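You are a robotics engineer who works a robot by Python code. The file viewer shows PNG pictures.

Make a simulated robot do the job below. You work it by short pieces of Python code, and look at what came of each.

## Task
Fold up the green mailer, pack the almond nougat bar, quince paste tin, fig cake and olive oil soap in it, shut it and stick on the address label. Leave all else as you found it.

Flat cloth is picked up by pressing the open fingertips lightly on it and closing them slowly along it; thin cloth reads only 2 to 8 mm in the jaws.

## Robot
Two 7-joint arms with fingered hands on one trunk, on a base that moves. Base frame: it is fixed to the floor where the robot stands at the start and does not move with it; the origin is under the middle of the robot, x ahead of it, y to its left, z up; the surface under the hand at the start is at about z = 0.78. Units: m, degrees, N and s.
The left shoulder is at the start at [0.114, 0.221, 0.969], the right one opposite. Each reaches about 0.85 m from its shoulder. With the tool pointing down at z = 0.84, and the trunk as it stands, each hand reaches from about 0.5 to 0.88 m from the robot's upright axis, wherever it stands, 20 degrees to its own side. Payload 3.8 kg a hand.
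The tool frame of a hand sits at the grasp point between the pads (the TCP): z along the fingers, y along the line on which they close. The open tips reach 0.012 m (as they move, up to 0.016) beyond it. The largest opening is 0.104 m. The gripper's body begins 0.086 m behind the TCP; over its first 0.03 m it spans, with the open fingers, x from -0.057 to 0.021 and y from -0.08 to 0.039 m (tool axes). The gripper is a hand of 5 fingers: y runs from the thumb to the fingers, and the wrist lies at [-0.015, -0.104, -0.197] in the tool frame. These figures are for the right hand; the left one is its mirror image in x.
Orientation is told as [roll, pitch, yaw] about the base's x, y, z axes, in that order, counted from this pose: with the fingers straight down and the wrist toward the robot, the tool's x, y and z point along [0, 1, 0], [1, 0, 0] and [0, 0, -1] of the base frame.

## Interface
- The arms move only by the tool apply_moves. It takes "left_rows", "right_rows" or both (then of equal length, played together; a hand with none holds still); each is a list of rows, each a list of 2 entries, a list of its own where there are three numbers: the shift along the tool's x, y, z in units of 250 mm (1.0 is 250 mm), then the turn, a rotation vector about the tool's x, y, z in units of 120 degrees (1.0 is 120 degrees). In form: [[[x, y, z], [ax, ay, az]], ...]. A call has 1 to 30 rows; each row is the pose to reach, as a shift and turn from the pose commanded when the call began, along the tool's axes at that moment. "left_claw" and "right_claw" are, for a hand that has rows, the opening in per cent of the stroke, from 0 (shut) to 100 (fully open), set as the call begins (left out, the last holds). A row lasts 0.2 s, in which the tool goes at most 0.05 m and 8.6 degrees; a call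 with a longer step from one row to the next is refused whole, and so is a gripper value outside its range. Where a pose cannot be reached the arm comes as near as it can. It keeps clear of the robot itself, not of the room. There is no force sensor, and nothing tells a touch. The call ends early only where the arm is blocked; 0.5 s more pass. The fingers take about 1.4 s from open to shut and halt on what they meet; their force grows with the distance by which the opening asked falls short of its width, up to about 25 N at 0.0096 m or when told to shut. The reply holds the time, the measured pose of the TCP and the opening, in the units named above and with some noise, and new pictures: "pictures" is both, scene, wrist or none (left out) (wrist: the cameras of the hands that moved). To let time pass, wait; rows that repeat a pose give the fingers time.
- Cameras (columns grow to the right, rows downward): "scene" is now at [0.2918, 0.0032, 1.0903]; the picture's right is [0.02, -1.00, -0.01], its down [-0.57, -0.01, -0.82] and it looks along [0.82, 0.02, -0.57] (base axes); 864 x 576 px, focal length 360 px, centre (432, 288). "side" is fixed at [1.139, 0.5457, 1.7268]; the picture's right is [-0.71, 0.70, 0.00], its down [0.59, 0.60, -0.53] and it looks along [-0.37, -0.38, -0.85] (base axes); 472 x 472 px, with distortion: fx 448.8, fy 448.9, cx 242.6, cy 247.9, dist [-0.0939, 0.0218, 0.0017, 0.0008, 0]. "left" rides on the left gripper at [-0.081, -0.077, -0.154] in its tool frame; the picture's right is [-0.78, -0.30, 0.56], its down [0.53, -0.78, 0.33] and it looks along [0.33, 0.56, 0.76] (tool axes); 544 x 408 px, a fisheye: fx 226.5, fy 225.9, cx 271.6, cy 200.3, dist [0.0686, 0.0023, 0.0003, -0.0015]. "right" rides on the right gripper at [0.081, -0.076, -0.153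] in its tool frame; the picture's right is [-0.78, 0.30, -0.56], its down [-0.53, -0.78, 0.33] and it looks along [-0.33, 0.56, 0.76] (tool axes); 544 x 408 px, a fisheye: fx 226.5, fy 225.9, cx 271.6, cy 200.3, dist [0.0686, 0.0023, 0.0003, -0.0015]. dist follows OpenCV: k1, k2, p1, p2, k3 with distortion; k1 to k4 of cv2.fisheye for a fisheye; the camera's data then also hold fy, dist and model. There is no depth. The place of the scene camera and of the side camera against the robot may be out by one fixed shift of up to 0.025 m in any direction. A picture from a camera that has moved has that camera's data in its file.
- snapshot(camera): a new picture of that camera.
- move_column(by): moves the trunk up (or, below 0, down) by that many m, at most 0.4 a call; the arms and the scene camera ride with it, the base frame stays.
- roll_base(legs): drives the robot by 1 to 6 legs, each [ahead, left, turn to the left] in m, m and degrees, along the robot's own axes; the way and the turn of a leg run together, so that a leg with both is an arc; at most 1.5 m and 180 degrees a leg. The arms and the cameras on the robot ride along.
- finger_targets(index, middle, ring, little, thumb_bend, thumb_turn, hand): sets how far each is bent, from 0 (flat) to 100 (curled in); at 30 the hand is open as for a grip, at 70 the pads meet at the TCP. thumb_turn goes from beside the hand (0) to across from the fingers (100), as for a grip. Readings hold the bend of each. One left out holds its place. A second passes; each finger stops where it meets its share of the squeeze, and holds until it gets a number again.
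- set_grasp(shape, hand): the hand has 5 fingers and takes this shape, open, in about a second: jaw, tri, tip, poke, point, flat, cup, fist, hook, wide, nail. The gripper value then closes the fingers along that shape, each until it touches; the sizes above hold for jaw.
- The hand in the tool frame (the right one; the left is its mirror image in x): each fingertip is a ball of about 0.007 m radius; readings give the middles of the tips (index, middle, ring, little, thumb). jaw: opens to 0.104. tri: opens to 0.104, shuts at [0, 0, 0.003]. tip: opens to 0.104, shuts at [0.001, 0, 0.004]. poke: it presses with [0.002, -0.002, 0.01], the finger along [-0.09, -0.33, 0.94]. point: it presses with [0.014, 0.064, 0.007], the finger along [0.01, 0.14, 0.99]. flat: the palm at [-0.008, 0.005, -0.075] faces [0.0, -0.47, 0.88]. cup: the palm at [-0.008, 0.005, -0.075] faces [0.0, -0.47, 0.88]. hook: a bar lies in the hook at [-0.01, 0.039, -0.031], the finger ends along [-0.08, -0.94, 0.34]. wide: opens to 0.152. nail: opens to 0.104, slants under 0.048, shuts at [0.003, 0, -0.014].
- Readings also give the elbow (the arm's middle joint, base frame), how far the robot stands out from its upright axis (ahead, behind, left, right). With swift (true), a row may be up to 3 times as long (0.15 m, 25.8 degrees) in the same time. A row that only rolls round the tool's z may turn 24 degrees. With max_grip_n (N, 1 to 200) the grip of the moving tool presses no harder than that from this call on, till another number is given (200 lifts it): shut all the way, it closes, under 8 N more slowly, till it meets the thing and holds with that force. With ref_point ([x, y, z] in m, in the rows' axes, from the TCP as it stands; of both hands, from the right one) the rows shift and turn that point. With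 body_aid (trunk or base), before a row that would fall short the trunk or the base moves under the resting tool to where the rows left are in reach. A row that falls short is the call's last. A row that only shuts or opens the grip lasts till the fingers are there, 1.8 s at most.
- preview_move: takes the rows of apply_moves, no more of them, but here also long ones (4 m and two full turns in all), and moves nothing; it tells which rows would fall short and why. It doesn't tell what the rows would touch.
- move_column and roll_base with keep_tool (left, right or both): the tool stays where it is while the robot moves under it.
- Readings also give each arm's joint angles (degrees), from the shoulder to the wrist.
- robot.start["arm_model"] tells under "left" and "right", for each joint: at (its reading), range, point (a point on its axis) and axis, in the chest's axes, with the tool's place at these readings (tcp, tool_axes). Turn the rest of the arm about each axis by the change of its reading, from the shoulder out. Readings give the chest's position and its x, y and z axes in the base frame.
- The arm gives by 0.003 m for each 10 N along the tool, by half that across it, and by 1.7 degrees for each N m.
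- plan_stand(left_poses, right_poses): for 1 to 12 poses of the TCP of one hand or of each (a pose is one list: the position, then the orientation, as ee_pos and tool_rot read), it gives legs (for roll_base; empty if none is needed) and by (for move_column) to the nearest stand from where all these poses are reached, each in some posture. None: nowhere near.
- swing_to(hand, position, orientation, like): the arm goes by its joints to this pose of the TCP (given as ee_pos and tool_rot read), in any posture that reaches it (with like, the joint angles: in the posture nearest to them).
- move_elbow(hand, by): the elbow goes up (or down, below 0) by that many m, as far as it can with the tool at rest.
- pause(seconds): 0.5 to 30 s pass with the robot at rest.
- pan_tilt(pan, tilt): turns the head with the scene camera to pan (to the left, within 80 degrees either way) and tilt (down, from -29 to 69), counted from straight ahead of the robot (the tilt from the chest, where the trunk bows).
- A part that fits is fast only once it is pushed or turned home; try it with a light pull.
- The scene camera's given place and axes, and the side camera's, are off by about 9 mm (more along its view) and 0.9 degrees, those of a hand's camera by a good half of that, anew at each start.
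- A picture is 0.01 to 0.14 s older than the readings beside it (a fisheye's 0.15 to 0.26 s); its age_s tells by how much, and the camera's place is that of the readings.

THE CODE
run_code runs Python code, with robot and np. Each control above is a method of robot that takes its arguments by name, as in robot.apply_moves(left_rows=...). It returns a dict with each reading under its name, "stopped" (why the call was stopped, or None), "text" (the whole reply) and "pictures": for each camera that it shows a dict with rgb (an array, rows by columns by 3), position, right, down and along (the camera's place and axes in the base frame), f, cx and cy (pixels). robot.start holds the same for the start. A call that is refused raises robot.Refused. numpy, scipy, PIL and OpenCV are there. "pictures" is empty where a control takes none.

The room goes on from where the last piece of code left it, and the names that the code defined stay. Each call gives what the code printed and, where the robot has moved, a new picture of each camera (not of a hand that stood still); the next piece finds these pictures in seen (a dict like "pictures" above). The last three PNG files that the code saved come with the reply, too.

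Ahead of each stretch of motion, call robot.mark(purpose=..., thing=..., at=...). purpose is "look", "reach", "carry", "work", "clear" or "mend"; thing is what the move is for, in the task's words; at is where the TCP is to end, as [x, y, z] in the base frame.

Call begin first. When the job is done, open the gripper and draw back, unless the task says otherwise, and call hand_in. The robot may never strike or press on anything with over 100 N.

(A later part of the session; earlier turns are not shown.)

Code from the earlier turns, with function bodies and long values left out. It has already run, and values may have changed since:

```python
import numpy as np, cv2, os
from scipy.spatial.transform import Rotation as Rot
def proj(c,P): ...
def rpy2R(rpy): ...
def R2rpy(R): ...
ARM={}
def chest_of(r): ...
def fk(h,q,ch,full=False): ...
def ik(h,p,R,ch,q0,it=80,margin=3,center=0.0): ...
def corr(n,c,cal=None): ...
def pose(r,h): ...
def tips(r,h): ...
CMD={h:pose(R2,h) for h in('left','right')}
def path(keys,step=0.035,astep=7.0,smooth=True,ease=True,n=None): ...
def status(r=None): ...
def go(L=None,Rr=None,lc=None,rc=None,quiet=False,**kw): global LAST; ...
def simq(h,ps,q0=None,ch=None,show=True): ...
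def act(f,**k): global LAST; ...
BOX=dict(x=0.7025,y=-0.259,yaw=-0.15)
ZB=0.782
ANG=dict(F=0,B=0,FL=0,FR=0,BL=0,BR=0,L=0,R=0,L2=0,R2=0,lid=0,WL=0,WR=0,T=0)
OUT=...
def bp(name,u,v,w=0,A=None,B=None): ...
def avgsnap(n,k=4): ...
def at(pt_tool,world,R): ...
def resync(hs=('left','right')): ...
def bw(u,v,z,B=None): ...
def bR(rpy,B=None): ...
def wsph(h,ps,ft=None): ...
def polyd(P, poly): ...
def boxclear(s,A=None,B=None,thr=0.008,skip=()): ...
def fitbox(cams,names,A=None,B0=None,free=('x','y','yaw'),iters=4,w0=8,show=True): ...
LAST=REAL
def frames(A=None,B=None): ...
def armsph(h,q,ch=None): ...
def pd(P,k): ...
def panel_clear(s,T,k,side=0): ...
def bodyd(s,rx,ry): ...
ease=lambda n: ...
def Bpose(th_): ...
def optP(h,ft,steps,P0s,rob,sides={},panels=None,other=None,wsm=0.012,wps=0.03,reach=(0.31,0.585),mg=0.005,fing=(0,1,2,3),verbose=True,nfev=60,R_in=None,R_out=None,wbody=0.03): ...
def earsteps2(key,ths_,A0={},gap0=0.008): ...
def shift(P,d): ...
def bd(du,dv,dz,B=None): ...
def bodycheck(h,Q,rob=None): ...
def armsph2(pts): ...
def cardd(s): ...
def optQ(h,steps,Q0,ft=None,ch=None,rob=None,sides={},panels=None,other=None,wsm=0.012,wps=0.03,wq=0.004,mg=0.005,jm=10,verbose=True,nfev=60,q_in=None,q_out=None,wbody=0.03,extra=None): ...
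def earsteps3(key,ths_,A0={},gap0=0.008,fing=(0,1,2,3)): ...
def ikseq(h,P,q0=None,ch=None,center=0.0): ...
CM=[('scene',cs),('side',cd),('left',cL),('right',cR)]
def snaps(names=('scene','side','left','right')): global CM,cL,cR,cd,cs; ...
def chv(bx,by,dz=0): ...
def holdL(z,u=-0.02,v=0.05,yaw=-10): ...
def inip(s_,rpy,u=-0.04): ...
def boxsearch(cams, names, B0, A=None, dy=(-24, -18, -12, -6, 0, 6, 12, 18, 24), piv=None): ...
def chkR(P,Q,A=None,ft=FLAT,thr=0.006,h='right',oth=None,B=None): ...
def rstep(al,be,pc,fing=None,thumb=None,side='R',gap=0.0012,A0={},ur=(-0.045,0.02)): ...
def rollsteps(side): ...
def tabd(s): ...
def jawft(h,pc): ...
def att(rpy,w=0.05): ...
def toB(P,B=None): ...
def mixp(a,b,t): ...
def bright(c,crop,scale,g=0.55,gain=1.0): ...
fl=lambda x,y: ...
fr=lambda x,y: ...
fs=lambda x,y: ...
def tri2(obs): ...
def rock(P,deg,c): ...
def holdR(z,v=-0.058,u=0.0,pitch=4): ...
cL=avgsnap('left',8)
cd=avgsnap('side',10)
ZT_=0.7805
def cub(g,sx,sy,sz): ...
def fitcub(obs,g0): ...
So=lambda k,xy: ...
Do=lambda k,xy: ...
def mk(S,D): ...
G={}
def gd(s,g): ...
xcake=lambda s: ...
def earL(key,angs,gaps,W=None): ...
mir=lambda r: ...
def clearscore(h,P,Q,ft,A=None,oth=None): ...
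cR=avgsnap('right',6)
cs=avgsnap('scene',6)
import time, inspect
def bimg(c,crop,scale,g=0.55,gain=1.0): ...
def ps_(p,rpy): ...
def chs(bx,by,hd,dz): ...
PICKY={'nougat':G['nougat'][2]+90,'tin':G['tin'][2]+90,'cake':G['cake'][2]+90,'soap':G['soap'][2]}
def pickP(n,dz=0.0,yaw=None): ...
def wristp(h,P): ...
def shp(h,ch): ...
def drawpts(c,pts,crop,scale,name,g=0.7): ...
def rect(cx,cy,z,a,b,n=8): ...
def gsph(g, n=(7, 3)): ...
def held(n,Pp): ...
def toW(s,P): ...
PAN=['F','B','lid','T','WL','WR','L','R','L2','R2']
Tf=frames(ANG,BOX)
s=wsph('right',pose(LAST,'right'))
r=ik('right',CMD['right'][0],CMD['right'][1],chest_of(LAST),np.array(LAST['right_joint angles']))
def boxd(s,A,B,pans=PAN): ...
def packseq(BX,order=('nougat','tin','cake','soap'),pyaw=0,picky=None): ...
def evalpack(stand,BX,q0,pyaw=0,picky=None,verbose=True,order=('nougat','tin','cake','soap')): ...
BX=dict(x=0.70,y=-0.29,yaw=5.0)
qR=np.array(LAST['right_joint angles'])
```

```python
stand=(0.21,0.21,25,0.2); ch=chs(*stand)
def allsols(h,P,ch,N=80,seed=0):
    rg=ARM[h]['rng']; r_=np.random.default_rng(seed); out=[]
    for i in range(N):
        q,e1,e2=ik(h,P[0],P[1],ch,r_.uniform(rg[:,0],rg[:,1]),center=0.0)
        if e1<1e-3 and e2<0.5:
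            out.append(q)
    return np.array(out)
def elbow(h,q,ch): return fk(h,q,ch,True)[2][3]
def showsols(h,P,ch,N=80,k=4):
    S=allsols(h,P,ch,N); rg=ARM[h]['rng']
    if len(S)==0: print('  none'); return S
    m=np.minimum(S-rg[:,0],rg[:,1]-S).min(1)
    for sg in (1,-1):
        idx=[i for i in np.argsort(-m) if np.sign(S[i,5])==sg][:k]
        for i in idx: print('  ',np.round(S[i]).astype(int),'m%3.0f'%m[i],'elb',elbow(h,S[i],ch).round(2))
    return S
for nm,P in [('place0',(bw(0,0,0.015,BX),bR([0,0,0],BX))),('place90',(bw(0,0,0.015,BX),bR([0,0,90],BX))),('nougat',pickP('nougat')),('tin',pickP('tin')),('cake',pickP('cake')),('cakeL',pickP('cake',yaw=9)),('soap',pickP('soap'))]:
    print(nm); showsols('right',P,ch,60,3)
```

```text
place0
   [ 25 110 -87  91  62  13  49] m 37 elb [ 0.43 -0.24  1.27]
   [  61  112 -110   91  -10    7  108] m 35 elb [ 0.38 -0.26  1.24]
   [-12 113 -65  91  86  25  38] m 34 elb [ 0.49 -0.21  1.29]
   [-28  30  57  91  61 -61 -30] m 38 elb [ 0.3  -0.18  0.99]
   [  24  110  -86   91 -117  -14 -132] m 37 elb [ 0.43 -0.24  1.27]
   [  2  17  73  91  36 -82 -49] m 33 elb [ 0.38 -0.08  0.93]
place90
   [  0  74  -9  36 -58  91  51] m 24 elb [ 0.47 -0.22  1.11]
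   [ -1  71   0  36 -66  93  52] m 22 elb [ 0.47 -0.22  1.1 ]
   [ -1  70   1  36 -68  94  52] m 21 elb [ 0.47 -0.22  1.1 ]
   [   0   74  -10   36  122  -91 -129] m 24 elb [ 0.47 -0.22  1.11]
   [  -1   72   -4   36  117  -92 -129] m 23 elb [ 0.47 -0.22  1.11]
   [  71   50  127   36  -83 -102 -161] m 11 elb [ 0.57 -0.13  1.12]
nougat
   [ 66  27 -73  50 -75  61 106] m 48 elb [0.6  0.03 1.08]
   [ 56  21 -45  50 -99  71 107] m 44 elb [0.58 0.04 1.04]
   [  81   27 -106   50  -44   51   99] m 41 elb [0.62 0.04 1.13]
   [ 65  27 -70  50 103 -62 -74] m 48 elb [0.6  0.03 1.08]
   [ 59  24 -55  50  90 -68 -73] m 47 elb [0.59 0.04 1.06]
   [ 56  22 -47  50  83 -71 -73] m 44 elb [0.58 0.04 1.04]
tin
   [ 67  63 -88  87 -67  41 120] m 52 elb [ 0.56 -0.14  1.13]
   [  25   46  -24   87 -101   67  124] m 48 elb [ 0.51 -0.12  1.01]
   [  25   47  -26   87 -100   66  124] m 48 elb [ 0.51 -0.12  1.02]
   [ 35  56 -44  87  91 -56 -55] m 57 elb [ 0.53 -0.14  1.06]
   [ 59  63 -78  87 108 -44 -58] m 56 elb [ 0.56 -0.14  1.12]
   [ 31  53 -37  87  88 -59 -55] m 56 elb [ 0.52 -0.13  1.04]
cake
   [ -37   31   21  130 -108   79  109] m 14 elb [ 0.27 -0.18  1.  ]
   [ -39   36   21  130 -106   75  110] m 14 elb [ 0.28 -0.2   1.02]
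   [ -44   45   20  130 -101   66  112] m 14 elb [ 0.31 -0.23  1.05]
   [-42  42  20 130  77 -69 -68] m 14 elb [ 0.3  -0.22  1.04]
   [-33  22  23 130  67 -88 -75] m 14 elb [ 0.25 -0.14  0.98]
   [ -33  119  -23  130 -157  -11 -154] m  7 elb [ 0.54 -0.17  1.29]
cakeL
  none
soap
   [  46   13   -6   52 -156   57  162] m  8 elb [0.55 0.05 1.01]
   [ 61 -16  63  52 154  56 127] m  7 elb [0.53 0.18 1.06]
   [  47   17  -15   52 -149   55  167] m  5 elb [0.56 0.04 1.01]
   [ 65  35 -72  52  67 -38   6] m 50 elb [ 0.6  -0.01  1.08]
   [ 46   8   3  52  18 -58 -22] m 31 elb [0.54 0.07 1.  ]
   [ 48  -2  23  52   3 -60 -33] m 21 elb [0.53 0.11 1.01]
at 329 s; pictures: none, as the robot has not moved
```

```python
def AA(**k): 
    a=dict(ANG); a.update(k); return a
def lidax(A,B):
    o=bp('lid',0.1615,0,0,A,B); es=(bp('lid',0.2615,0,0,A,B)-o)/0.1; ev=(bp('lid',0.1615,0.1,0,A,B)-o)/0.1; ew=(bp('lid',0.1615,0,0.1,A,B)-o)/0.1
    return o,es,ev,ew
def rv(ax,deg): return Rot.from_rotvec(np.asarray(ax)/np.linalg.norm(ax)*np.radians(deg)).as_matrix()
def wingR(h,th,be,A,B):
    o,es,ev,ew=lidax(A,B); sg=1 if h=='right' else -1
    z0=sg*np.cos(np.radians(be))*ev-np.sin(np.radians(be))*es; y0=-ew; x0=np.cross(y0,z0)
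    return rv(es,-sg*th)@np.c_[x0,y0,z0]
def wingpt(h,s,w,n,A,B):
    sg=-1 if h=='right' else 1
    return bp('WR' if h=='right' else 'WL',0.1615+s,sg*(0.1115+w),n,A,B)
def wingpinch(h,W,th,be,B,lid=-1.5,s=0.108,w=0.05):
    A=AA(WL=W,WR=W,lid=lid); return at(np.array([0,0,0.003]),wingpt(h,s,w,-0.0015,A,B),wingR(h,th,be,A,B))
def tuckpinch(Tt,pit,B,r=0.058,v=0.0):
    A=AA(T=Tt); R=bR([0,-pit,0],B); return at(np.array([0,0,0.003]),bp('T',0.3135+r,v,-0.0015,A,B),R)
print(bR([0,-30,0],BX)[:,2], lidax(ANG,BX))
for BXy,bx in [(-0.29,0.17),(-0.33,0.17)]:
    BX=dict(x=0.70,y=BXy,yaw=5.0); stand=(bx,BXy-0.046,5,0.2); ch=chs(*stand); print('=====',BX,stand)
    for nm,h,P in [('tuck0','right',tuckpinch(0,0,BX)),('tuck90','right',tuckpinch(90,55,BX)),('wR0','right',wingpinch('right',0,0,45,BX)),('wR65','right',wingpinch('right',65,50,45,BX)),('wL0','left',wingpinch('left',0,0,45,BX))]:
        print(nm,P[0].round(3),R2rpy(P[1]).round()); S=showsols(h,P,ch,40,2)
        if h=='left': print([ (round(cardd(armsph(h,q,ch)).min(),3)) for q in S[:12]], cardd(wsph(h,P,jawft(h,40))).min())
```

```text
[ 0.4981  0.0436 -0.866 ] (array([ 0.7834, -0.2827,  0.8644]), array([0.0834, 0.0073, 0.9965]), array([-0.0872,  0.9962,  0.    ]), array([-0.9927, -0.0869,  0.0837]))
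===== {'x': 0.7, 'y': -0.29, 'yaw': 5.0} (0.17, -0.33599999999999997, 5, 0.2)
tuck0 [ 0.802 -0.281  1.077] [0. 0. 5.]
   [  93   13  -74   70 -127   82 -126] m 33 elb [ 0.51 -0.57  1.2 ]
   [  85   10  -62   70 -138   87 -131] m 26 elb [ 0.51 -0.56  1.17]
   [ 98  14 -82  70  59 -78  56] m 37 elb [ 0.51 -0.57  1.22]
   [ 97  14 -80  70  58 -79  56] m 36 elb [ 0.51 -0.57  1.22]
tuck90 [ 0.736 -0.287  1.024] [  0. -55.   5.]
   [  24   10  -45  110  129   55 -120] m 33 elb [ 0.34 -0.57  0.93]
   [  31   16  -52  110  133   62 -113] m 31 elb [ 0.37 -0.6   0.95]
   [ 38  21 -59 110 -44 -67  72] m 34 elb [ 0.4  -0.62  0.98]
   [ 73  29 -94 110 -26 -84  97] m 31 elb [ 0.48 -0.64  1.1 ]
wR0 [ 0.808 -0.445  0.974] [45.  5.  5.]
   [  55   44  -44   79  -96   52 -148] m 24 elb [ 0.42 -0.72  1.08]
   [  68   50  -65   79  -83   43 -148] m 24 elb [ 0.43 -0.74  1.12]
   [ 58  45 -49  79  87 -50  32] m 65 elb [ 0.43 -0.73  1.09]
   [ 43  26 -14  79  62 -70  26] m 45 elb [ 0.42 -0.66  1.01]
wR65 [ 0.758 -0.421  0.978] [ 41.   3. -45.]
   [ 120   40 -133  114 -142   57  -17] m 14 elb [ 0.46 -0.71  1.29]
   [  62   48  -67  114 -158   76  -51] m  6 elb [ 0.43 -0.74  1.1 ]
   [ 85  51 -92 114  29 -71 141] m 30 elb [ 0.44 -0.74  1.17]
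   [ 29  21 -25 114   1 -84  94] m 30 elb [ 0.37 -0.63  0.96]
wL0 [ 0.78  -0.119  0.974] [-45.   5.   5.]
   [  55   44  -44   79  -96   52 -148] m 24 elb [0.35 0.09 1.08]
   [  68   50  -66   79  -83   42 -148] m 24 elb [0.36 0.11 1.12]
   [ 58  45 -49  79  87 -50  32] m 65 elb [0.35 0.09 1.09]
   [ 43  26 -14  79  62 -70  26] m 45 elb [0.36 0.02 1.01]
[np.float64(0.119), np.float64(0.119), np.float64(0.117), np.float64(0.115), np.float64(0.099), np.float64(0.1), np.float64(0.114), np.float64(0.111), np.float64(0.117), np.float64(0.107), np.float64(0.119), np.float64(0.099)] 0.10972185746901791
===== {'x': 0.7, 'y': -0.33, 'yaw': 5.0} (0.17, -0.376, 5, 0.2)
tuck0 [ 0.802 -0.321  1.077] [0. 0. 5.]
   [  93   13  -74   70 -127   82 -126] m 33 elb [ 0.51 -0.61  1.2 ]
   [  85   10  -62   70 -138   87 -131] m 26 elb [ 0.51 -0.6   1.17]
   [ 98  14 -82  70  59 -78  56] m 37 elb [ 0.51 -0.61  1.22]
   [ 97  14 -80  70  58 -79  56] m 36 elb [ 0.51 -0.61  1.22]
tuck90 [ 0.736 -0.327  1.024] [  0. -55.   5.]
   [  24   10  -45  110  129   55 -120] m 33 elb [ 0.34 -0.61  0.93]
   [  31   16  -52  110  133   62 -113] m 31 elb [ 0.37 -0.64  0.95]
   [ 38  21 -59 110 -44 -67  72] m 34 elb [ 0.4  -0.66  0.98]
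   [ 73  29 -94 110 -26 -84  97] m 31 elb [ 0.48 -0.68  1.1 ]
wR0 [ 0.808 -0.485  0.974] [45.  5.  5.]
   [  55   44  -44   79  -96   52 -148] m 24 elb [ 0.42 -0.76  1.08]
   [  68   50  -65   79  -83   43 -148] m 24 elb [ 0.43 -0.78  1.12]
   [ 58  45 -49  79  87 -50  32] m 65 elb [ 0.43 -0.77  1.09]
   [ 43  26 -14  79  62 -70  26] m 45 elb [ 0.42 -0.7   1.01]
wR65 [ 0.758 -0.461  0.978] [ 41.   3. -45.]
   [ 120   40 -133  114 -142   57  -17] m 14 elb [ 0.46 -0.75  1.29]
   [  62   48  -67  114 -158   76  -51] m  6 elb [ 0.43 -0.78  1.1 ]
   [ 85  51 -92 114  29 -71 141] m 30 elb [ 0.44 -0.78  1.17]
   [ 29  21 -25 114   1 -84  94] m 30 elb [ 0.37 -0.67  0.96]
wL0 [ 0.78  -0.159  0.974] [-45.   5.   5.]
   [  55   44  -44   79  -96   52 -148] m 24 elb [0.35 0.05 1.08]
   [  68   50  -66   79  -83   42 -148] m 24 elb [0.36 0.07 1.12]
   [ 58  45 -49  79  87 -50  32] m 65 elb [0.35 0.05 1.09]
   [ 43  26 -14  79  62 -70  26] m 45 elb [ 0.36 -0.02  1.01]
[np.float64(0.154), np.float64(0.154), np.float64(0.151), np.float64(0.152), np.float64(0.135), np.float64(0.134), np.float64(0.148), np.float64(0.146), np.float64(0.151), np.float64(0.145), np.float64(0.154), np.float64(0.134)] 0.14493983662595925
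at 329 s; pictures: none, as the robot has not moved
```

```python
PRg=(bw(-0.008,-0.1205,0.031),bR([0,-5,91]))
print(boxclear(wsph('right',PRg,jawft('right',8)),thr=0.003))
Rs=path([CMD['right'],PRg],step=0.016,astep=4)
robot.mark(purpose='reach',thing='green mailer: right side wall',at=PRg[0].tolist())
go(None,Rs)
go(None,[PRg],rc=0,max_grip_n=15)
print(LAST['right_grip_width'],np.round(toB(tips(LAST,'right')),4))
```

```text
['FR:thumb- 3', 'R:thumb- -0', 'R2:idx- 0']
NOTE ["right joints allow a turn about the tool's z of: [40.0, -310.0]"]
left [ 0.5054 -0.2959  0.8037] [0.0, -4.9, -90.0] err mm [ 2.  -0.3  1.5] 0.3deg w 0.008 jaw q [  96.   38. -129.   81.  -24.   38.   87.]
right [ 0.5206 -0.5366  0.8147] [0.1, -5.0, 92.2] err mm [0.3 0.5 1.7] 0.1deg w 0.0953 jaw q [  92.   39. -121.   76.  -31.   44.   89.]
t 330.9 stopped None
NOTE ["right joints allow a turn about the tool's z of: [40.0, -310.0]"]
left [ 0.5057 -0.2958  0.8037] [0.0, -4.9, -89.9] err mm [ 2.3 -0.2  1.5] 0.2deg w 0.0081 jaw q [  96.   38. -129.   81.  -24.   37.   87.]
right [ 0.5195 -0.5356  0.8128] [0.1, -5.0, 92.2] err mm [-0.8  1.5 -0.2] 0.1deg w 0.0095 jaw q [  92.   39. -121.   76.  -31.   44.   89.]
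t 335.3 stopped None
0.0095 [[-0.0136 -0.111   0.0285]
 [ 0.0021 -0.1094  0.0272]
 [ 0.0184 -0.1083  0.0307]
 [ 0.0329 -0.069   0.0512]
 [-0.0084 -0.129   0.0276]]
at 335 s; pictures: scene, right, side
```

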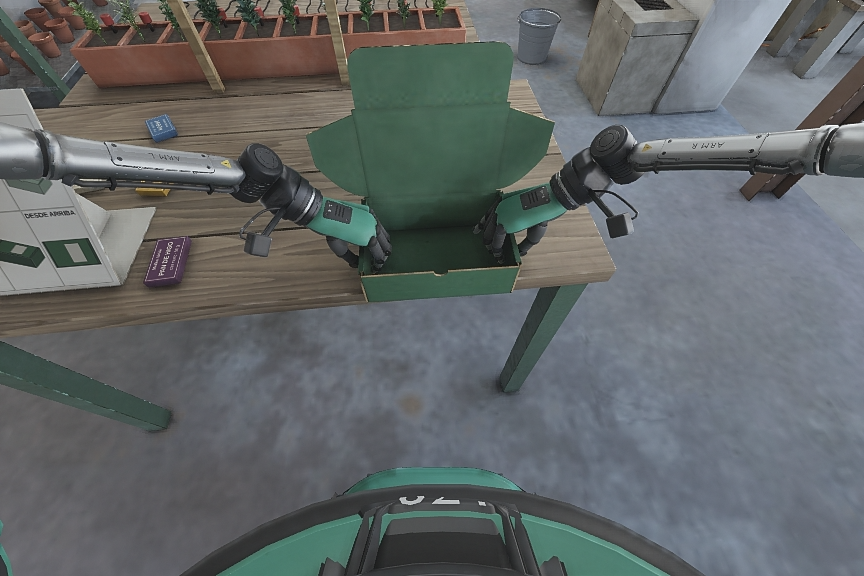

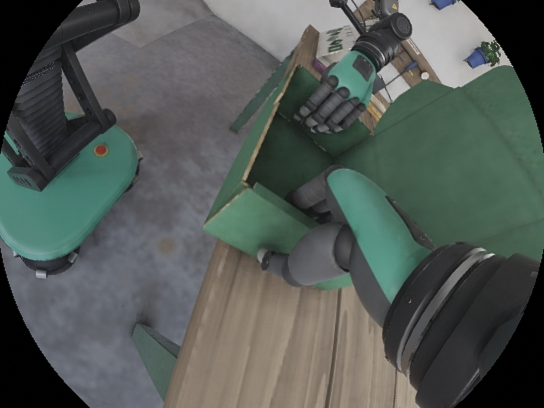

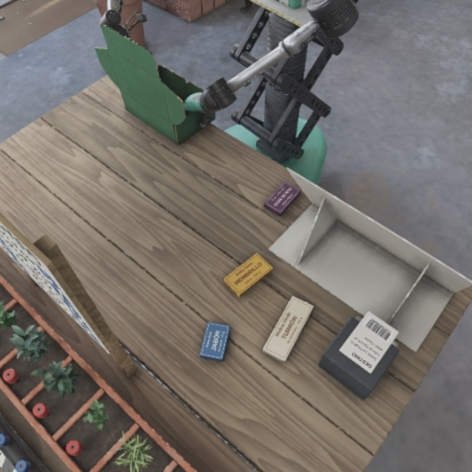

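```python
snaps()
r=fitbox(CM if False else [('scene',cs),('side',cd),('right',cR),('left',cL)],['F','lid','T','WL','WR'],A=ANG,B0=dict(BOX,yaw=4.0,x=BOX['x']+0.006)) if False else None
print(type(CM), CM.keys() if isinstance(CM,dict) else [type(x) for x in CM])
r=fitbox(CM,['F','lid','T','WL','WR'],A=ANG,B0=dict(BOX,yaw=4.0,x=BOX['x']+0.006))
print(r)
```

```text
<class 'list'> [<class 'tuple'>, <class 'tuple'>, <class 'tuple'>, <class 'tuple'>]
{'x': 0.5342, 'y': -0.4164, 'yaw': 4.2374} n 358 med 0.62
({'F': 85.5, 'B': 86.7, 'FL': 90, 'FR': 90, 'BL': 90, 'BR': 90, 'L': 90, 'R': 90, 'L2': 180, 'R2': 180, 'lid': -1.5, 'WL': 0, 'WR': 0, 'T': 0}, {'x': 0.5342473454031661, 'y': -0.41642747226376853, 'yaw': 4.237376663789956})
at 335 s; pictures: none, as the robot has not moved
```

```python
BOX.update(r[1])
relL=toB(pose(LAST,'left')[0]); relR=toB(pose(LAST,'right')[0]); print(relL,relR)
zL0,zR0=pose(LAST,'left')[0][2],pose(LAST,'right')[0][2]
up=[0,0,0.012]
robot.mark(purpose='carry',thing='green mailer',at=[0.685,-0.41,0.813])
go([shift(CMD['left'],np.array(up)*k) for k in (0.5,1)],[shift(CMD['right'],np.array(up)*k) for k in (0.5,1)],quiet=True)
act(robot.roll_base,legs=[[0.166,0.121,0.8]])
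resync()
print(LAST['robot x, y, heading'],LAST['stopped'])
status()
print(CMD['left'][0],CMD['right'][0],zL0,zR0)
```

```text
[-0.0196  0.1224  0.0217] [-0.0235 -0.1178  0.0308]
NOTE ["left joints allow a turn about the tool's z of: [310.0, -30.0]", "right joints allow a turn about the tool's z of: [40.0, -300.0]"]
left cmd [ 0.6681 -0.1655  0.8134] [ -0.11  -4.82 -89.15] fit 0.0009 n 35 meas [0.6672, -0.1658, 0.8144] [-0.1, -4.8, -89.2]
right cmd [ 0.6875 -0.4075  0.8249] [ 0.1  -4.95 93.25] fit 0.0014 n 35 meas [0.6881, -0.4081, 0.8241] [0.1, -5.0, 93.3]
[0.1845, -0.2943, 0.9] None
left [ 0.6672 -0.1658  0.8144] [-0.1, -4.8, -89.2] err mm [-0.9 -0.3  1. ] 0.1deg w 0.0082 jaw q [  98.   39. -130.   83.  -25.   38.   88.]
right [ 0.6881 -0.4081  0.8241] [0.1, -5.0, 93.3] err mm [ 0.6 -0.6 -0.8] 0.1deg w 0.0088 jaw q [  94.   39. -121.   78.  -32.   45.   90.]
t 339.4 stopped None
[ 0.6681 -0.1655  0.8134] [ 0.6875 -0.4075  0.8249] 0.8037 0.8128
at 339 s; pictures: scene, right, left, side
```

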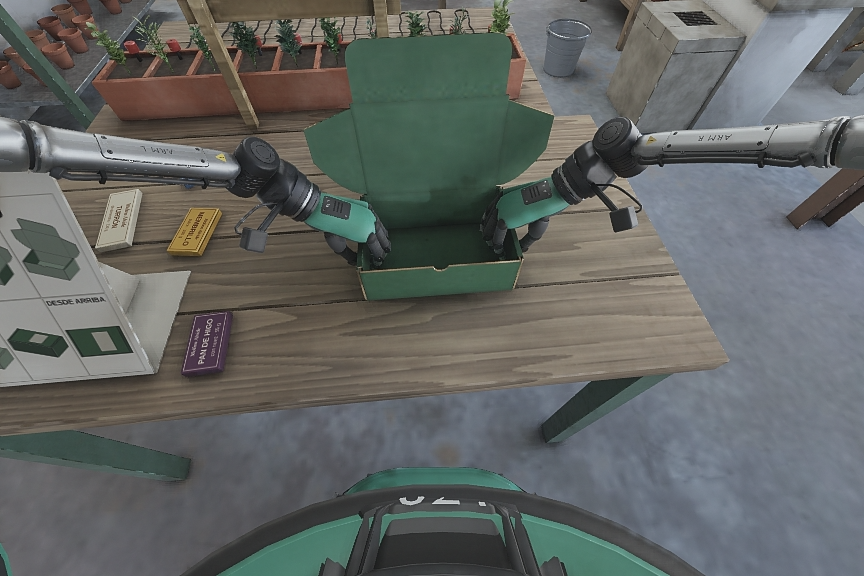

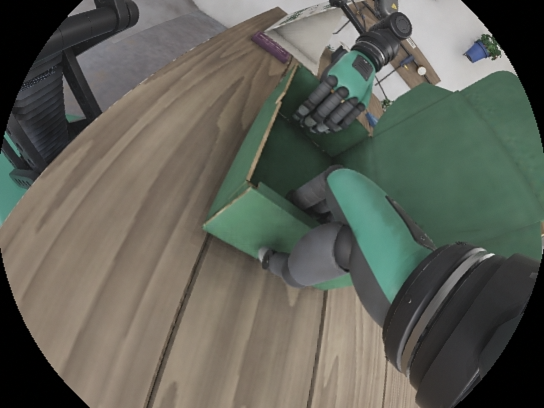

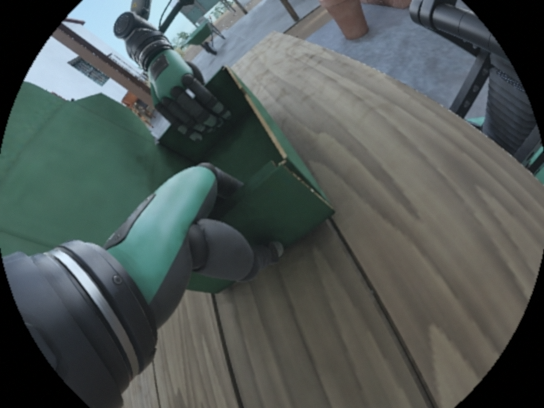

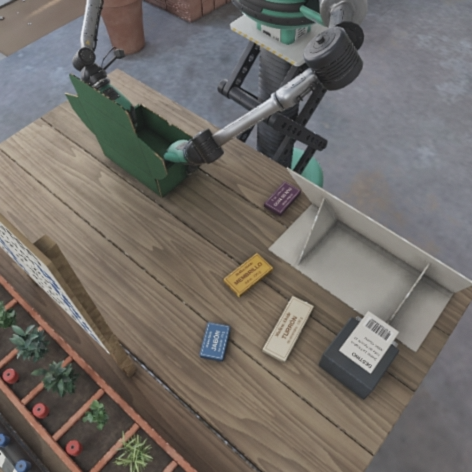

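```python
ROB=(0.1845,-0.2943)
dL=np.array([0,0,-0.0112]); dR=np.array([0,0,-0.0125])
PLd,PRd=shift(CMD['left'],dL),shift(CMD['right'],dR)
robot.mark(purpose='carry',thing='green mailer',at=PRd[0].tolist())
go([shift(CMD['left'],dL*k) for k in (0.6,1)],[shift(CMD['right'],dR*k) for k in (0.6,1)],quiet=True)
BOX.update(x=0.697,y=-0.287,yaw=5.1)
PLu=shift(PLd,bd(-0.02,0.0,0.125)); PRu=shift(PRd,bd(-0.02,0.0,0.12))
robot.mark(purpose='clear',thing='green mailer',at=PRu[0].tolist())
go([PLd],[PRd],lc=45,rc=45,quiet=True,max_grip_n=200)
go(path([PLd,PLu],n=6),path([PRd,PRu],n=6))
snaps()
r=fitbox(CM,['F','lid','T','WL','WR'],A=ANG,B0=BOX); BOX.update(r[1])
csa=avgsnap('scene',5); cRa=avgsnap('right',4); cLa=avgsnap('left',4)
bimg(csa,(340,170,540,310),5,0.55,1.3).save('a.png')
bimg(cRa,(200,100,420,280),4.5,0.55,1.4).save('b.png')
bimg(cLa,(120,100,340,280),4.5,0.55,1.4).save('c.png')
```

```text
NOTE ["left joints allow a turn about the tool's z of: [310.0, -30.0]", "right joints allow a turn about the tool's z of: [40.0, -310.0]"]
NOTE ["left joints allow a turn about the tool's z of: [310.0, -30.0]", "right joints allow a turn about the tool's z of: [40.0, -310.0]"]
NOTE ["left joints allow a turn about the tool's z of: [300.0, -30.0]", "right joints allow a turn about the tool's z of: [40.0, -300.0]"]
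left [ 0.648  -0.1701  0.9268] [-0.1, -4.9, -89.1] err mm [-0.1 -2.8 -0.4] 0.1deg w 0.0471 jaw q [ 113.   48. -128.   98.  -35.   42.  106.]
right [ 0.6663 -0.411   0.9337] [0.1, -4.8, 93.1] err mm [-1.3 -1.7  1.3] 0.2deg w 0.0475 jaw q [ 110.   48. -124.   93.  -36.   48.  103.]
t 343.6 stopped None
{'x': 0.6991, 'y': -0.2869, 'yaw': 5.3094} n 408 med 0.87
at 344 s; pictures: scene, right, left, side, a.png, b.png, c.png
```

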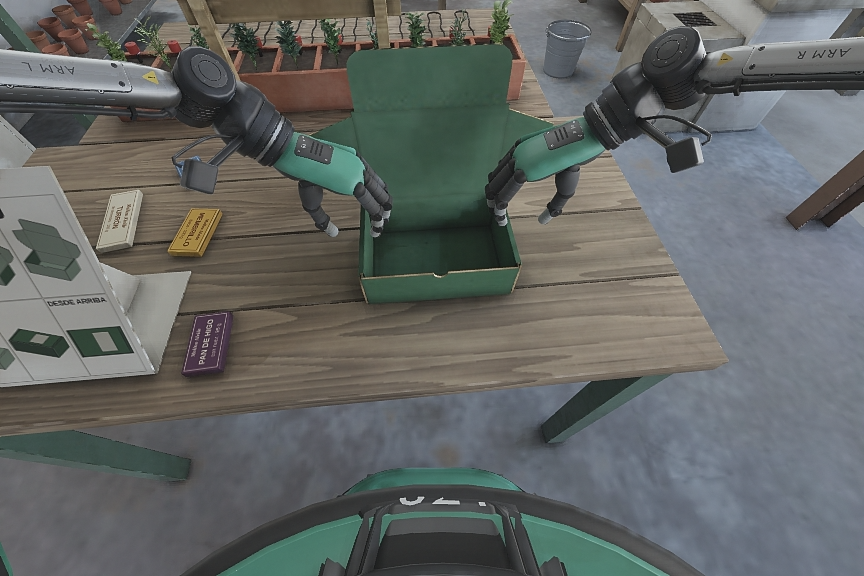

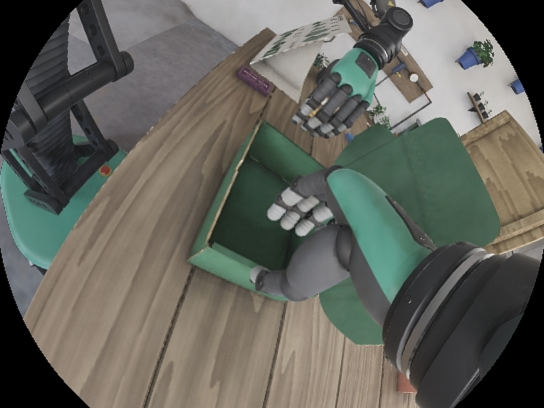

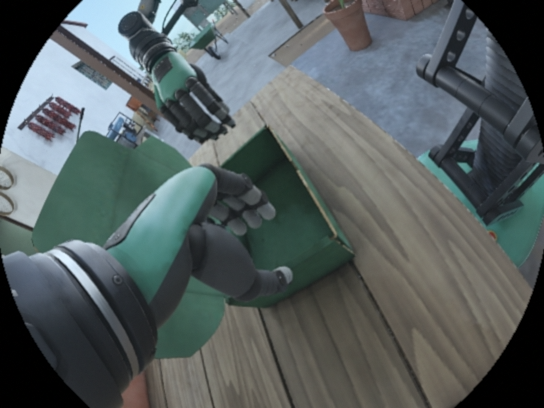

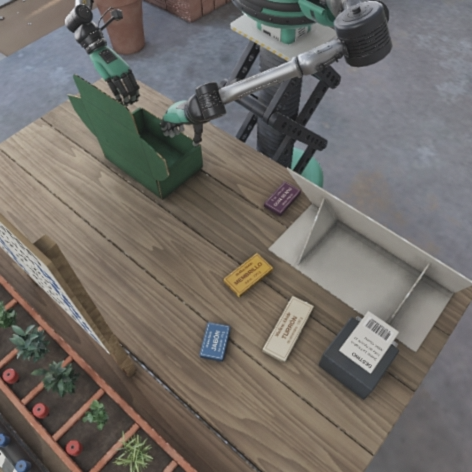

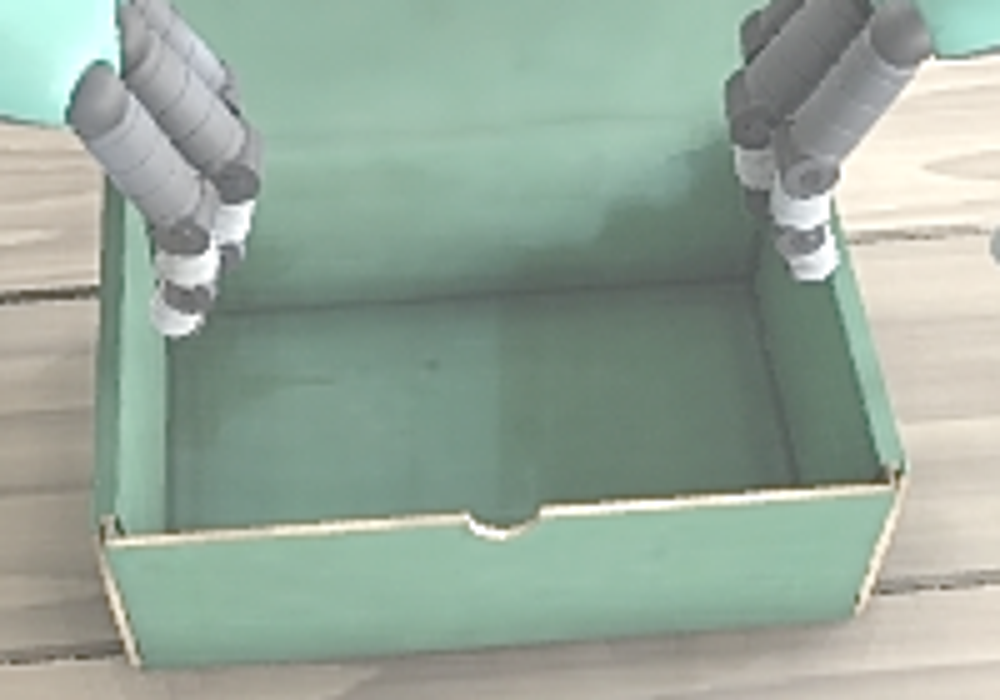

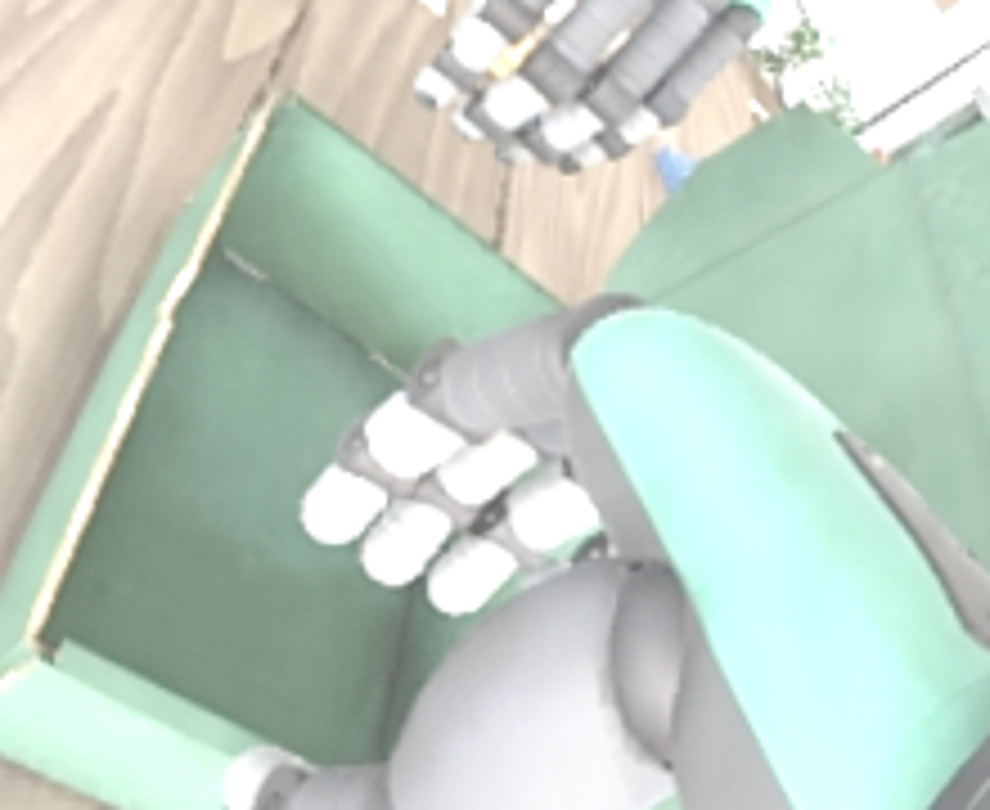

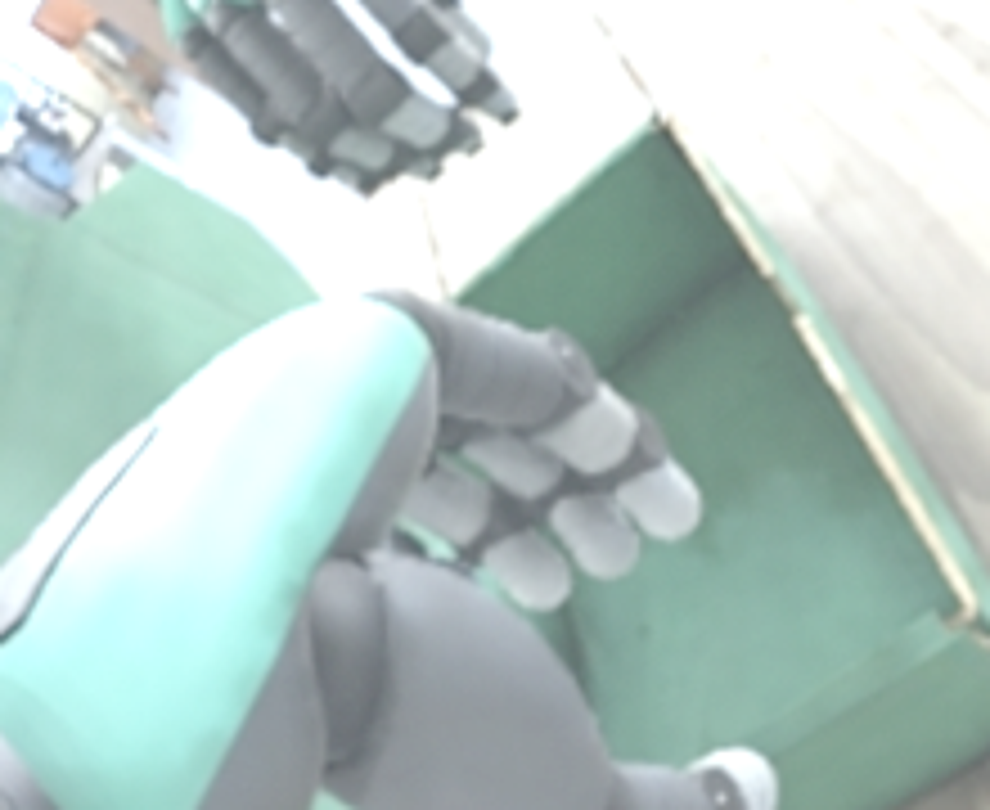

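```python
csa=avgsnap('scene',10); cRa=avgsnap('right',10); cLa=avgsnap('left',10)
def zl(c,crop,scale,lo,hi,lines=None,name=None):
    from PIL import Image, ImageDraw
    im=c['rgb'].astype(np.float32)[crop[1]:crop[3],crop[0]:crop[2]]
    im=np.clip((im-lo)/(hi-lo),0,1)**0.8
    im=Image.fromarray((im*255).astype(np.uint8)); im=im.resize((int(im.width*scale),int(im.height*scale)),Image.LANCZOS)
    if lines:
        d=ImageDraw.Draw(im)
        for P,col in lines:
            uv=np.atleast_2d(proj(c,np.array(P))); xy=[((u-crop[0]+0.5)*scale,(v-crop[1]+0.5)*scale) for u,v in uv]
            for x,y in xy: d.ellipse([x-1.5,y-1.5,x+1.5,y+1.5],fill=col)
    if name: im.save(name)
    return im
from PIL import Image
def hc(ims,name):
    W=sum(i.width for i in ims); H=max(i.height for i in ims); o=Image.new('RGB',(W,H)); x=0
    for i in ims: o.paste(i,(x,0)); x+=i.width
    o.save(name)
csc=corr('scene',csa)
ln=[([bw(u,sg*0.1145,0.0015) for u in (-0.02,0.0,0.02,0.079)],'red') for sg in (1,-1)]+[([bw(u,sg*v,0.086) for u in (-0.076,-0.03,0.02) for v in (0.1145,0.1265)],'yellow') for sg in (1,-1)]
hc([zl(csc,(350,222,395,302),11,0,130,ln),zl(csc,(483,215,528,295),11,0,130,ln)],'a.png')
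zl(cRa,(235,140,305,200),14,0,130,None,'b.png')
zl(cLa,(240,140,310,200),14,0,110,None,'c.png')
```

```text
at 344 s; pictures: a.png, b.png, c.png
```

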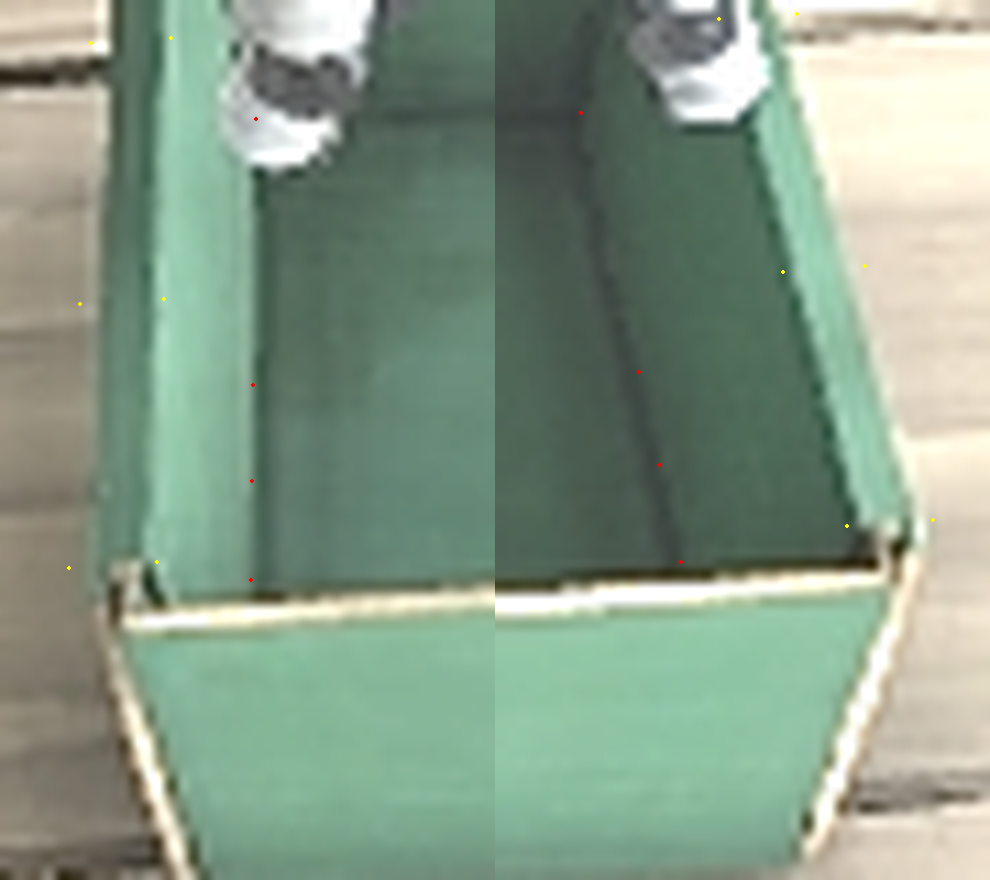

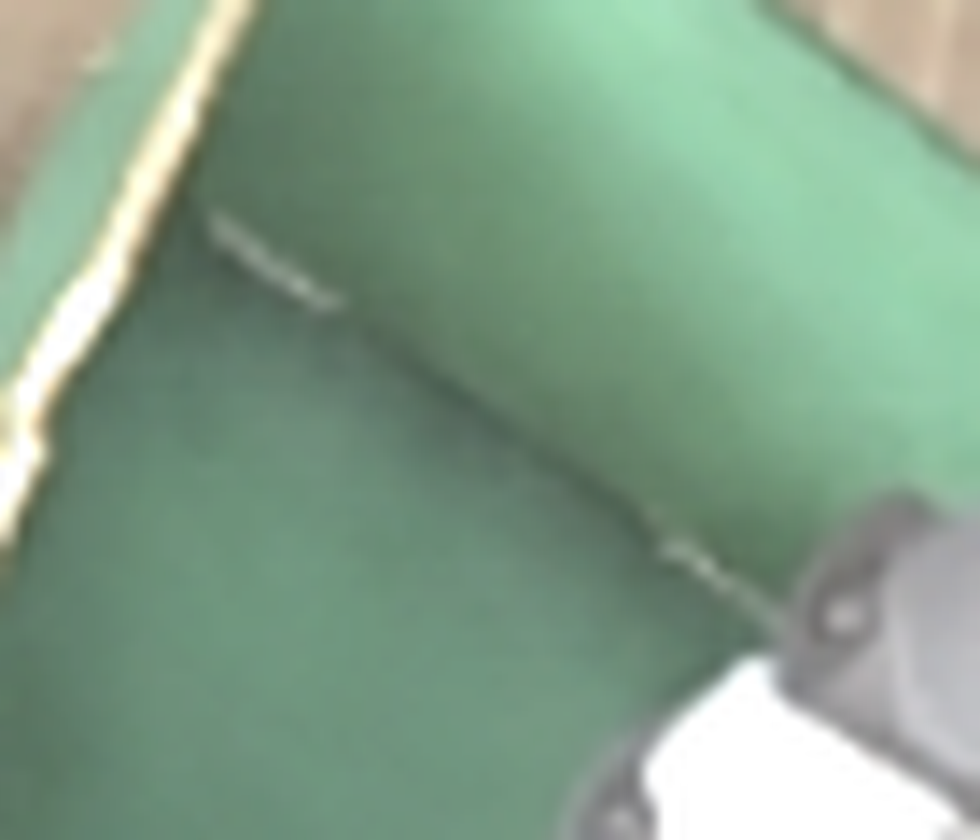

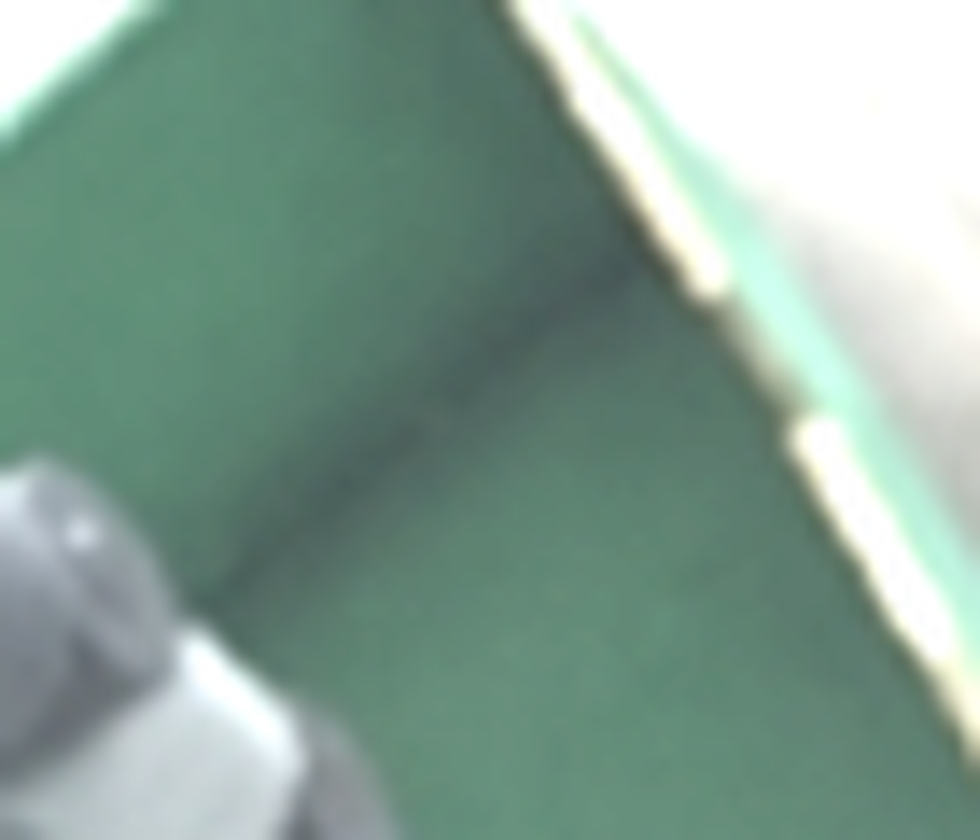

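```python
ch=chest_of(LAST); hd0=0.9
def r2w(p,rpy,st):
    Rz=Rot.from_euler('z',st[2],degrees=True).as_matrix()
    return (np.array([st[0],st[1],0])+Rz@np.array(p), Rz@rpy2R(rpy))
st0=(0.1845,-0.2943,0.9,0.2)
def sweep(h,q0,q1,ch,ft,A=None,B=None,n=21,show=True):
    A=A or ANG; B=B or BOX; out=[]
    for t in np.linspace(0,1,n):
        q=q0+(q1-q0)*t; P=fk(h,q,ch); s=np.vstack([wsph(h,P,ft),armsph(h,q,ch)])
        out.append((P[0],boxd(s,A,B),cardd(s).min(),tabd(s).min(),bodyd(wsph(h,P,ft),*ROB).min()))
    if show:
        for o in out[::4]: print('   ',o[0].round(3),'box %.3f %s card %.3f tab %.3f body %.3f'%(o[1][0],o[1][1],o[2],o[3],o[4]))
    return out
qL=np.array(LAST['left_joint angles']); qR=np.array(LAST['right_joint angles'])
PRt=r2w((0.37,-0.36,0.97),(0,0,45),st0)
showsols('right',PRt,ch,50,3)
for qq in ([15,45,-35,120,85,-55,30],[5,45,-30,115,80,-50,20],[20,60,-50,120,85,-50,30],[0,60,-45,115,70,-45,0]):
    P=fk('left',np.array(qq,float),ch); print(qq,(P[0]-[ROB[0],ROB[1],0]).round(3),R2rpy(P[1]).round(),elbow('left',np.array(qq,float),ch).round(2))
```

```text
[-36  66  45 122 -85  69 147] m 22 elb [ 0.18 -0.79  1.11]
   [-28  62  40 122 -88  74 148] m 22 elb [ 0.18 -0.78  1.09]
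   [ 95 106 -96 122 -72  53 144] m 22 elb [ 0.18 -0.8   1.2 ]
   [ 103  106 -104  122  106  -55  -36] m 22 elb [ 0.18 -0.8   1.19]
   [-21  57  36 122  88 -79 -33] m 22 elb [ 0.19 -0.77  1.06]
   [-10  48  33 122  81 -89 -34] m 22 elb [ 0.2  -0.74  1.02]
[15, 45, -35, 120, 85, -55, 30] [0.321 0.007 0.905] [-60.  13. -31.] [0.28 0.12 0.99]
[5, 45, -30, 115, 80, -50, 20] [0.334 0.047 0.833] [-53.  11. -25.] [0.24 0.12 0.99]
[20, 60, -50, 120, 85, -50, 30] [0.276 0.07  0.826] [-50.  24. -30.] [0.28 0.17 1.05]
[0, 60, -45, 115, 70, -45, 0] [0.208 0.139 0.703] [-32.  17. -43.] [0.22 0.17 1.04]
at 344 s; pictures: none, as the robot has not moved
```

```python
def family(h,P,ch,sg=-1,N=120,show=True,nb=8):
    S=allsols(h,P,ch,N); rg=ARM[h]['rng']
    if len(S)==0: print('none'); return S
    S=S[np.sign(S[:,5])==sg]; m=np.minimum(S-rg[:,0],rg[:,1]-S).min(1); S=S[m>8]; m=m[m>8]
    o=np.argsort(S[:,2]); S=S[o]; m=m[o]
    if show:
        for i in np.unique(np.linspace(0,len(S)-1,nb).astype(int)): print('  ',np.round(S[i]).astype(int),'m%3.0f'%m[i],'elb',elbow(h,S[i],ch).round(2))
    return S
PRt=r2w((0.42,-0.32,0.97),(0,0,40),st0)
SR=family('right',PRt,ch)
PLt=r2w((0.27,0.36,1.0),(-35,-10,-10),st0)
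SL=family('left',PLt,ch)
PLt2=r2w((0.30,0.40,1.02),(-20,-35,0),st0)
SL=family('left',PLt2,ch)
```

```text
[ 137   96 -136  120   95  -53  -18] m 11 elb [ 0.23 -0.81  1.18]
   [ 86  94 -88 120  99 -48 -19] m 24 elb [ 0.24 -0.81  1.2 ]
   [ 20 101 -26 120 107 -40 -22] m 24 elb [ 0.24 -0.8   1.25]
   [ 16 102 -24 120 109 -38 -23] m 24 elb [ 0.25 -0.8   1.26]
   [  3  50  17 120  73 -85 -22] m 24 elb [ 0.25 -0.74  1.02]
   [  8  39  19 120  66 -95 -25] m 20 elb [ 0.27 -0.71  0.98]
   [-15  75  21 120  89 -61 -18] m 24 elb [ 0.23 -0.8   1.13]
   [ 139  -14  138  120  -85  -67 -136] m  9 elb [ 0.45 -0.46  1.39]
   [  99  137 -105  130  134  -52  -30] m 10 elb [0.02 0.15 1.18]
   [ 75 134 -95 130 155 -43 -48] m  9 elb [0.04 0.16 1.26]
   [-24  22  61 130  97 -94 -10] m 14 elb [0.1  0.06 0.97]
   [-19  19  61 130  94 -99  -9] m 14 elb [0.12 0.05 0.95]
   [ -13   16   62  130   91 -105   -9] m 10 elb [0.15 0.03 0.94]
   [-47  32  64 130 110 -74 -15] m 14 elb [0.04 0.1  1.05]
   [ 127    8  115  130  -91 -106 -129] m  9 elb [ 0.47 -0.    1.34]
   [ 158   23  119  130 -109  -76 -124] m 12 elb [0.35 0.07 1.43]
Traceback (most recent call last):
  File "code177", line 14, in <module>
    SL=family('left',PLt2,ch)
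  File "code177", line 7, in family
    for i in np.unique(np.linspace(0,len(S)-1,nb).astype(int)): print('  ',np.round(S[i]).astype(int),'m%3.0f'%m[i],'elb',elbow(h,S[i],ch).round(2))
                                                                                    ~^^^
IndexError: index -1 is out of bounds for axis 0 with size 0
at 344 s; pictures: none, as the robot has not moved
```

```python
PLt=r2w((0.54,0.32,1.15),(-45,-10,0),st0)
SL=family('left',PLt,ch)
qLt=ik('left',PLt[0],PLt[1],ch,np.array([70,50,-55,85,80,-55,30.]))[0]; print(qLt.round())
sweep('left',qL,qLt,ch,jawft('left',45));
PRt=r2w((0.45,-0.32,0.97),(0,0,40),st0)
qRt=ik('right',PRt[0],PRt[1],ch,np.array([55,70,-60,110,90,-55,-20.]))[0]; print(qRt.round(),elbow('right',qRt,ch))
sweep('right',qR,qRt,ch,jawft('right',45));
# drive
stP=(0.205,0.21,25,0.2)
for t in np.linspace(0,1,11):
    st_=tuple(np.array(st0)+(np.array(stP)-np.array(st0))*t); c_=chs(*st_); o=[]
    for h,q in (('left',qLt),('right',qRt)):
        s=np.vstack([wsph(h,fk(h,q,c_),jawft(h,70)),armsph(h,q,c_)]); o+=['%s card %.3f box %.3f'%(h,cardd(s).min(),boxd(s,ANG,BOX)[0])]
    print(round(t,1),o,fk('right',qRt,c_)[0].round(2))
```

```text
[ 141   84 -131   97  133  -41    7] m 16 elb [0.27 0.22 1.23]
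   [ 94  85 -80  97 126 -44  11] m 38 elb [0.27 0.22 1.21]
   [ 38  76 -15  97 111 -54  18] m 47 elb [0.28 0.21 1.15]
   [ 34  55   6  97  90 -73  22] m 42 elb [0.32 0.17 1.07]
   [ 39  37  17  97  74 -89  20] m 26 elb [0.37 0.11 1.03]
   [  44   24   24   97   62 -100   15] m 15 elb [0.4  0.06 1.02]
   [-55  95  67  97 130 -42   9] m 11 elb [0.27 0.22 1.22]
   [147   1 137  97 -84 -78 -71] m 10 elb [ 0.42 -0.05  1.42]
[ 55.  83. -38.  97. 120. -48.  15.]
    [ 0.647 -0.172  0.927] box 0.054 L card 0.159 tab 0.134 body 0.221
    [ 0.73  -0.225  1.035] box 0.012 T card 0.145 tab 0.226 body 0.228
    [ 0.812 -0.15   1.108] box 0.020 T card 0.128 tab 0.295 body 0.271
    [ 0.836 -0.039  1.116] box 0.120 WL card 0.118 tab 0.307 body 0.324
    [0.797 0.027 1.111] box 0.153 WL card 0.119 tab 0.310 body 0.357
    [0.719 0.034 1.15 ] box 0.202 WL card 0.141 tab 0.349 body 0.357
[ 54.  88. -55. 114.  98. -50. -19.] [ 0.2642 -0.8051  1.1951]
    [ 0.667 -0.413  0.933] box 0.060 R card 0.504 tab 0.140 body 0.245
    [ 0.723 -0.363  1.003] box 0.033 T card 0.486 tab 0.196 body 0.234
    [ 0.788 -0.422  1.042] box 0.010 T card 0.565 tab 0.231 body 0.247
    [ 0.798 -0.521  1.022] box 0.056 WR card 0.650 tab 0.213 body 0.265
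    [ 0.74  -0.59   0.981] box 0.105 WR card 0.692 tab 0.181 body 0.262
    [ 0.639 -0.607  0.97 ] box 0.160 WR card 0.713 tab 0.179 body 0.239
0.0 ['left card 0.140 box 0.204', 'right card 0.709 box 0.156'] [ 0.64 -0.61  0.97]
0.1 ['left card 0.102 box 0.258', 'right card 0.639 box 0.106'] [ 0.65 -0.54  0.97]
0.2 ['left card 0.090 box 0.317', 'right card 0.570 box 0.076'] [ 0.66 -0.47  0.97]
0.3 ['left card 0.090 box 0.382', 'right card 0.501 box 0.057'] [ 0.68 -0.4   0.97]
0.4 ['left card 0.090 box 0.449', 'right card 0.432 box 0.038'] [ 0.69 -0.32  0.97]
0.5 ['left card 0.091 box 0.517', 'right card 0.364 box 0.020'] [ 0.7  -0.25  0.97]
0.6 ['left card 0.093 box 0.584', 'right card 0.298 box 0.003'] [ 0.71 -0.18  0.97]
0.7 ['left card 0.096 box 0.650', 'right card 0.234 box -0.003'] [ 0.72 -0.11  0.97]
0.8 ['left card 0.100 box 0.715', 'right card 0.177 box 0.059'] [ 0.73 -0.04  0.97]
0.9 ['left card 0.125 box 0.781', 'right card 0.128 box 0.097'] [0.74 0.04 0.97]
1.0 ['left card 0.173 box 0.830', 'right card 0.100 box 0.155'] [0.74 0.11 0.97]
at 344 s; pictures: none, as the robot has not moved
```

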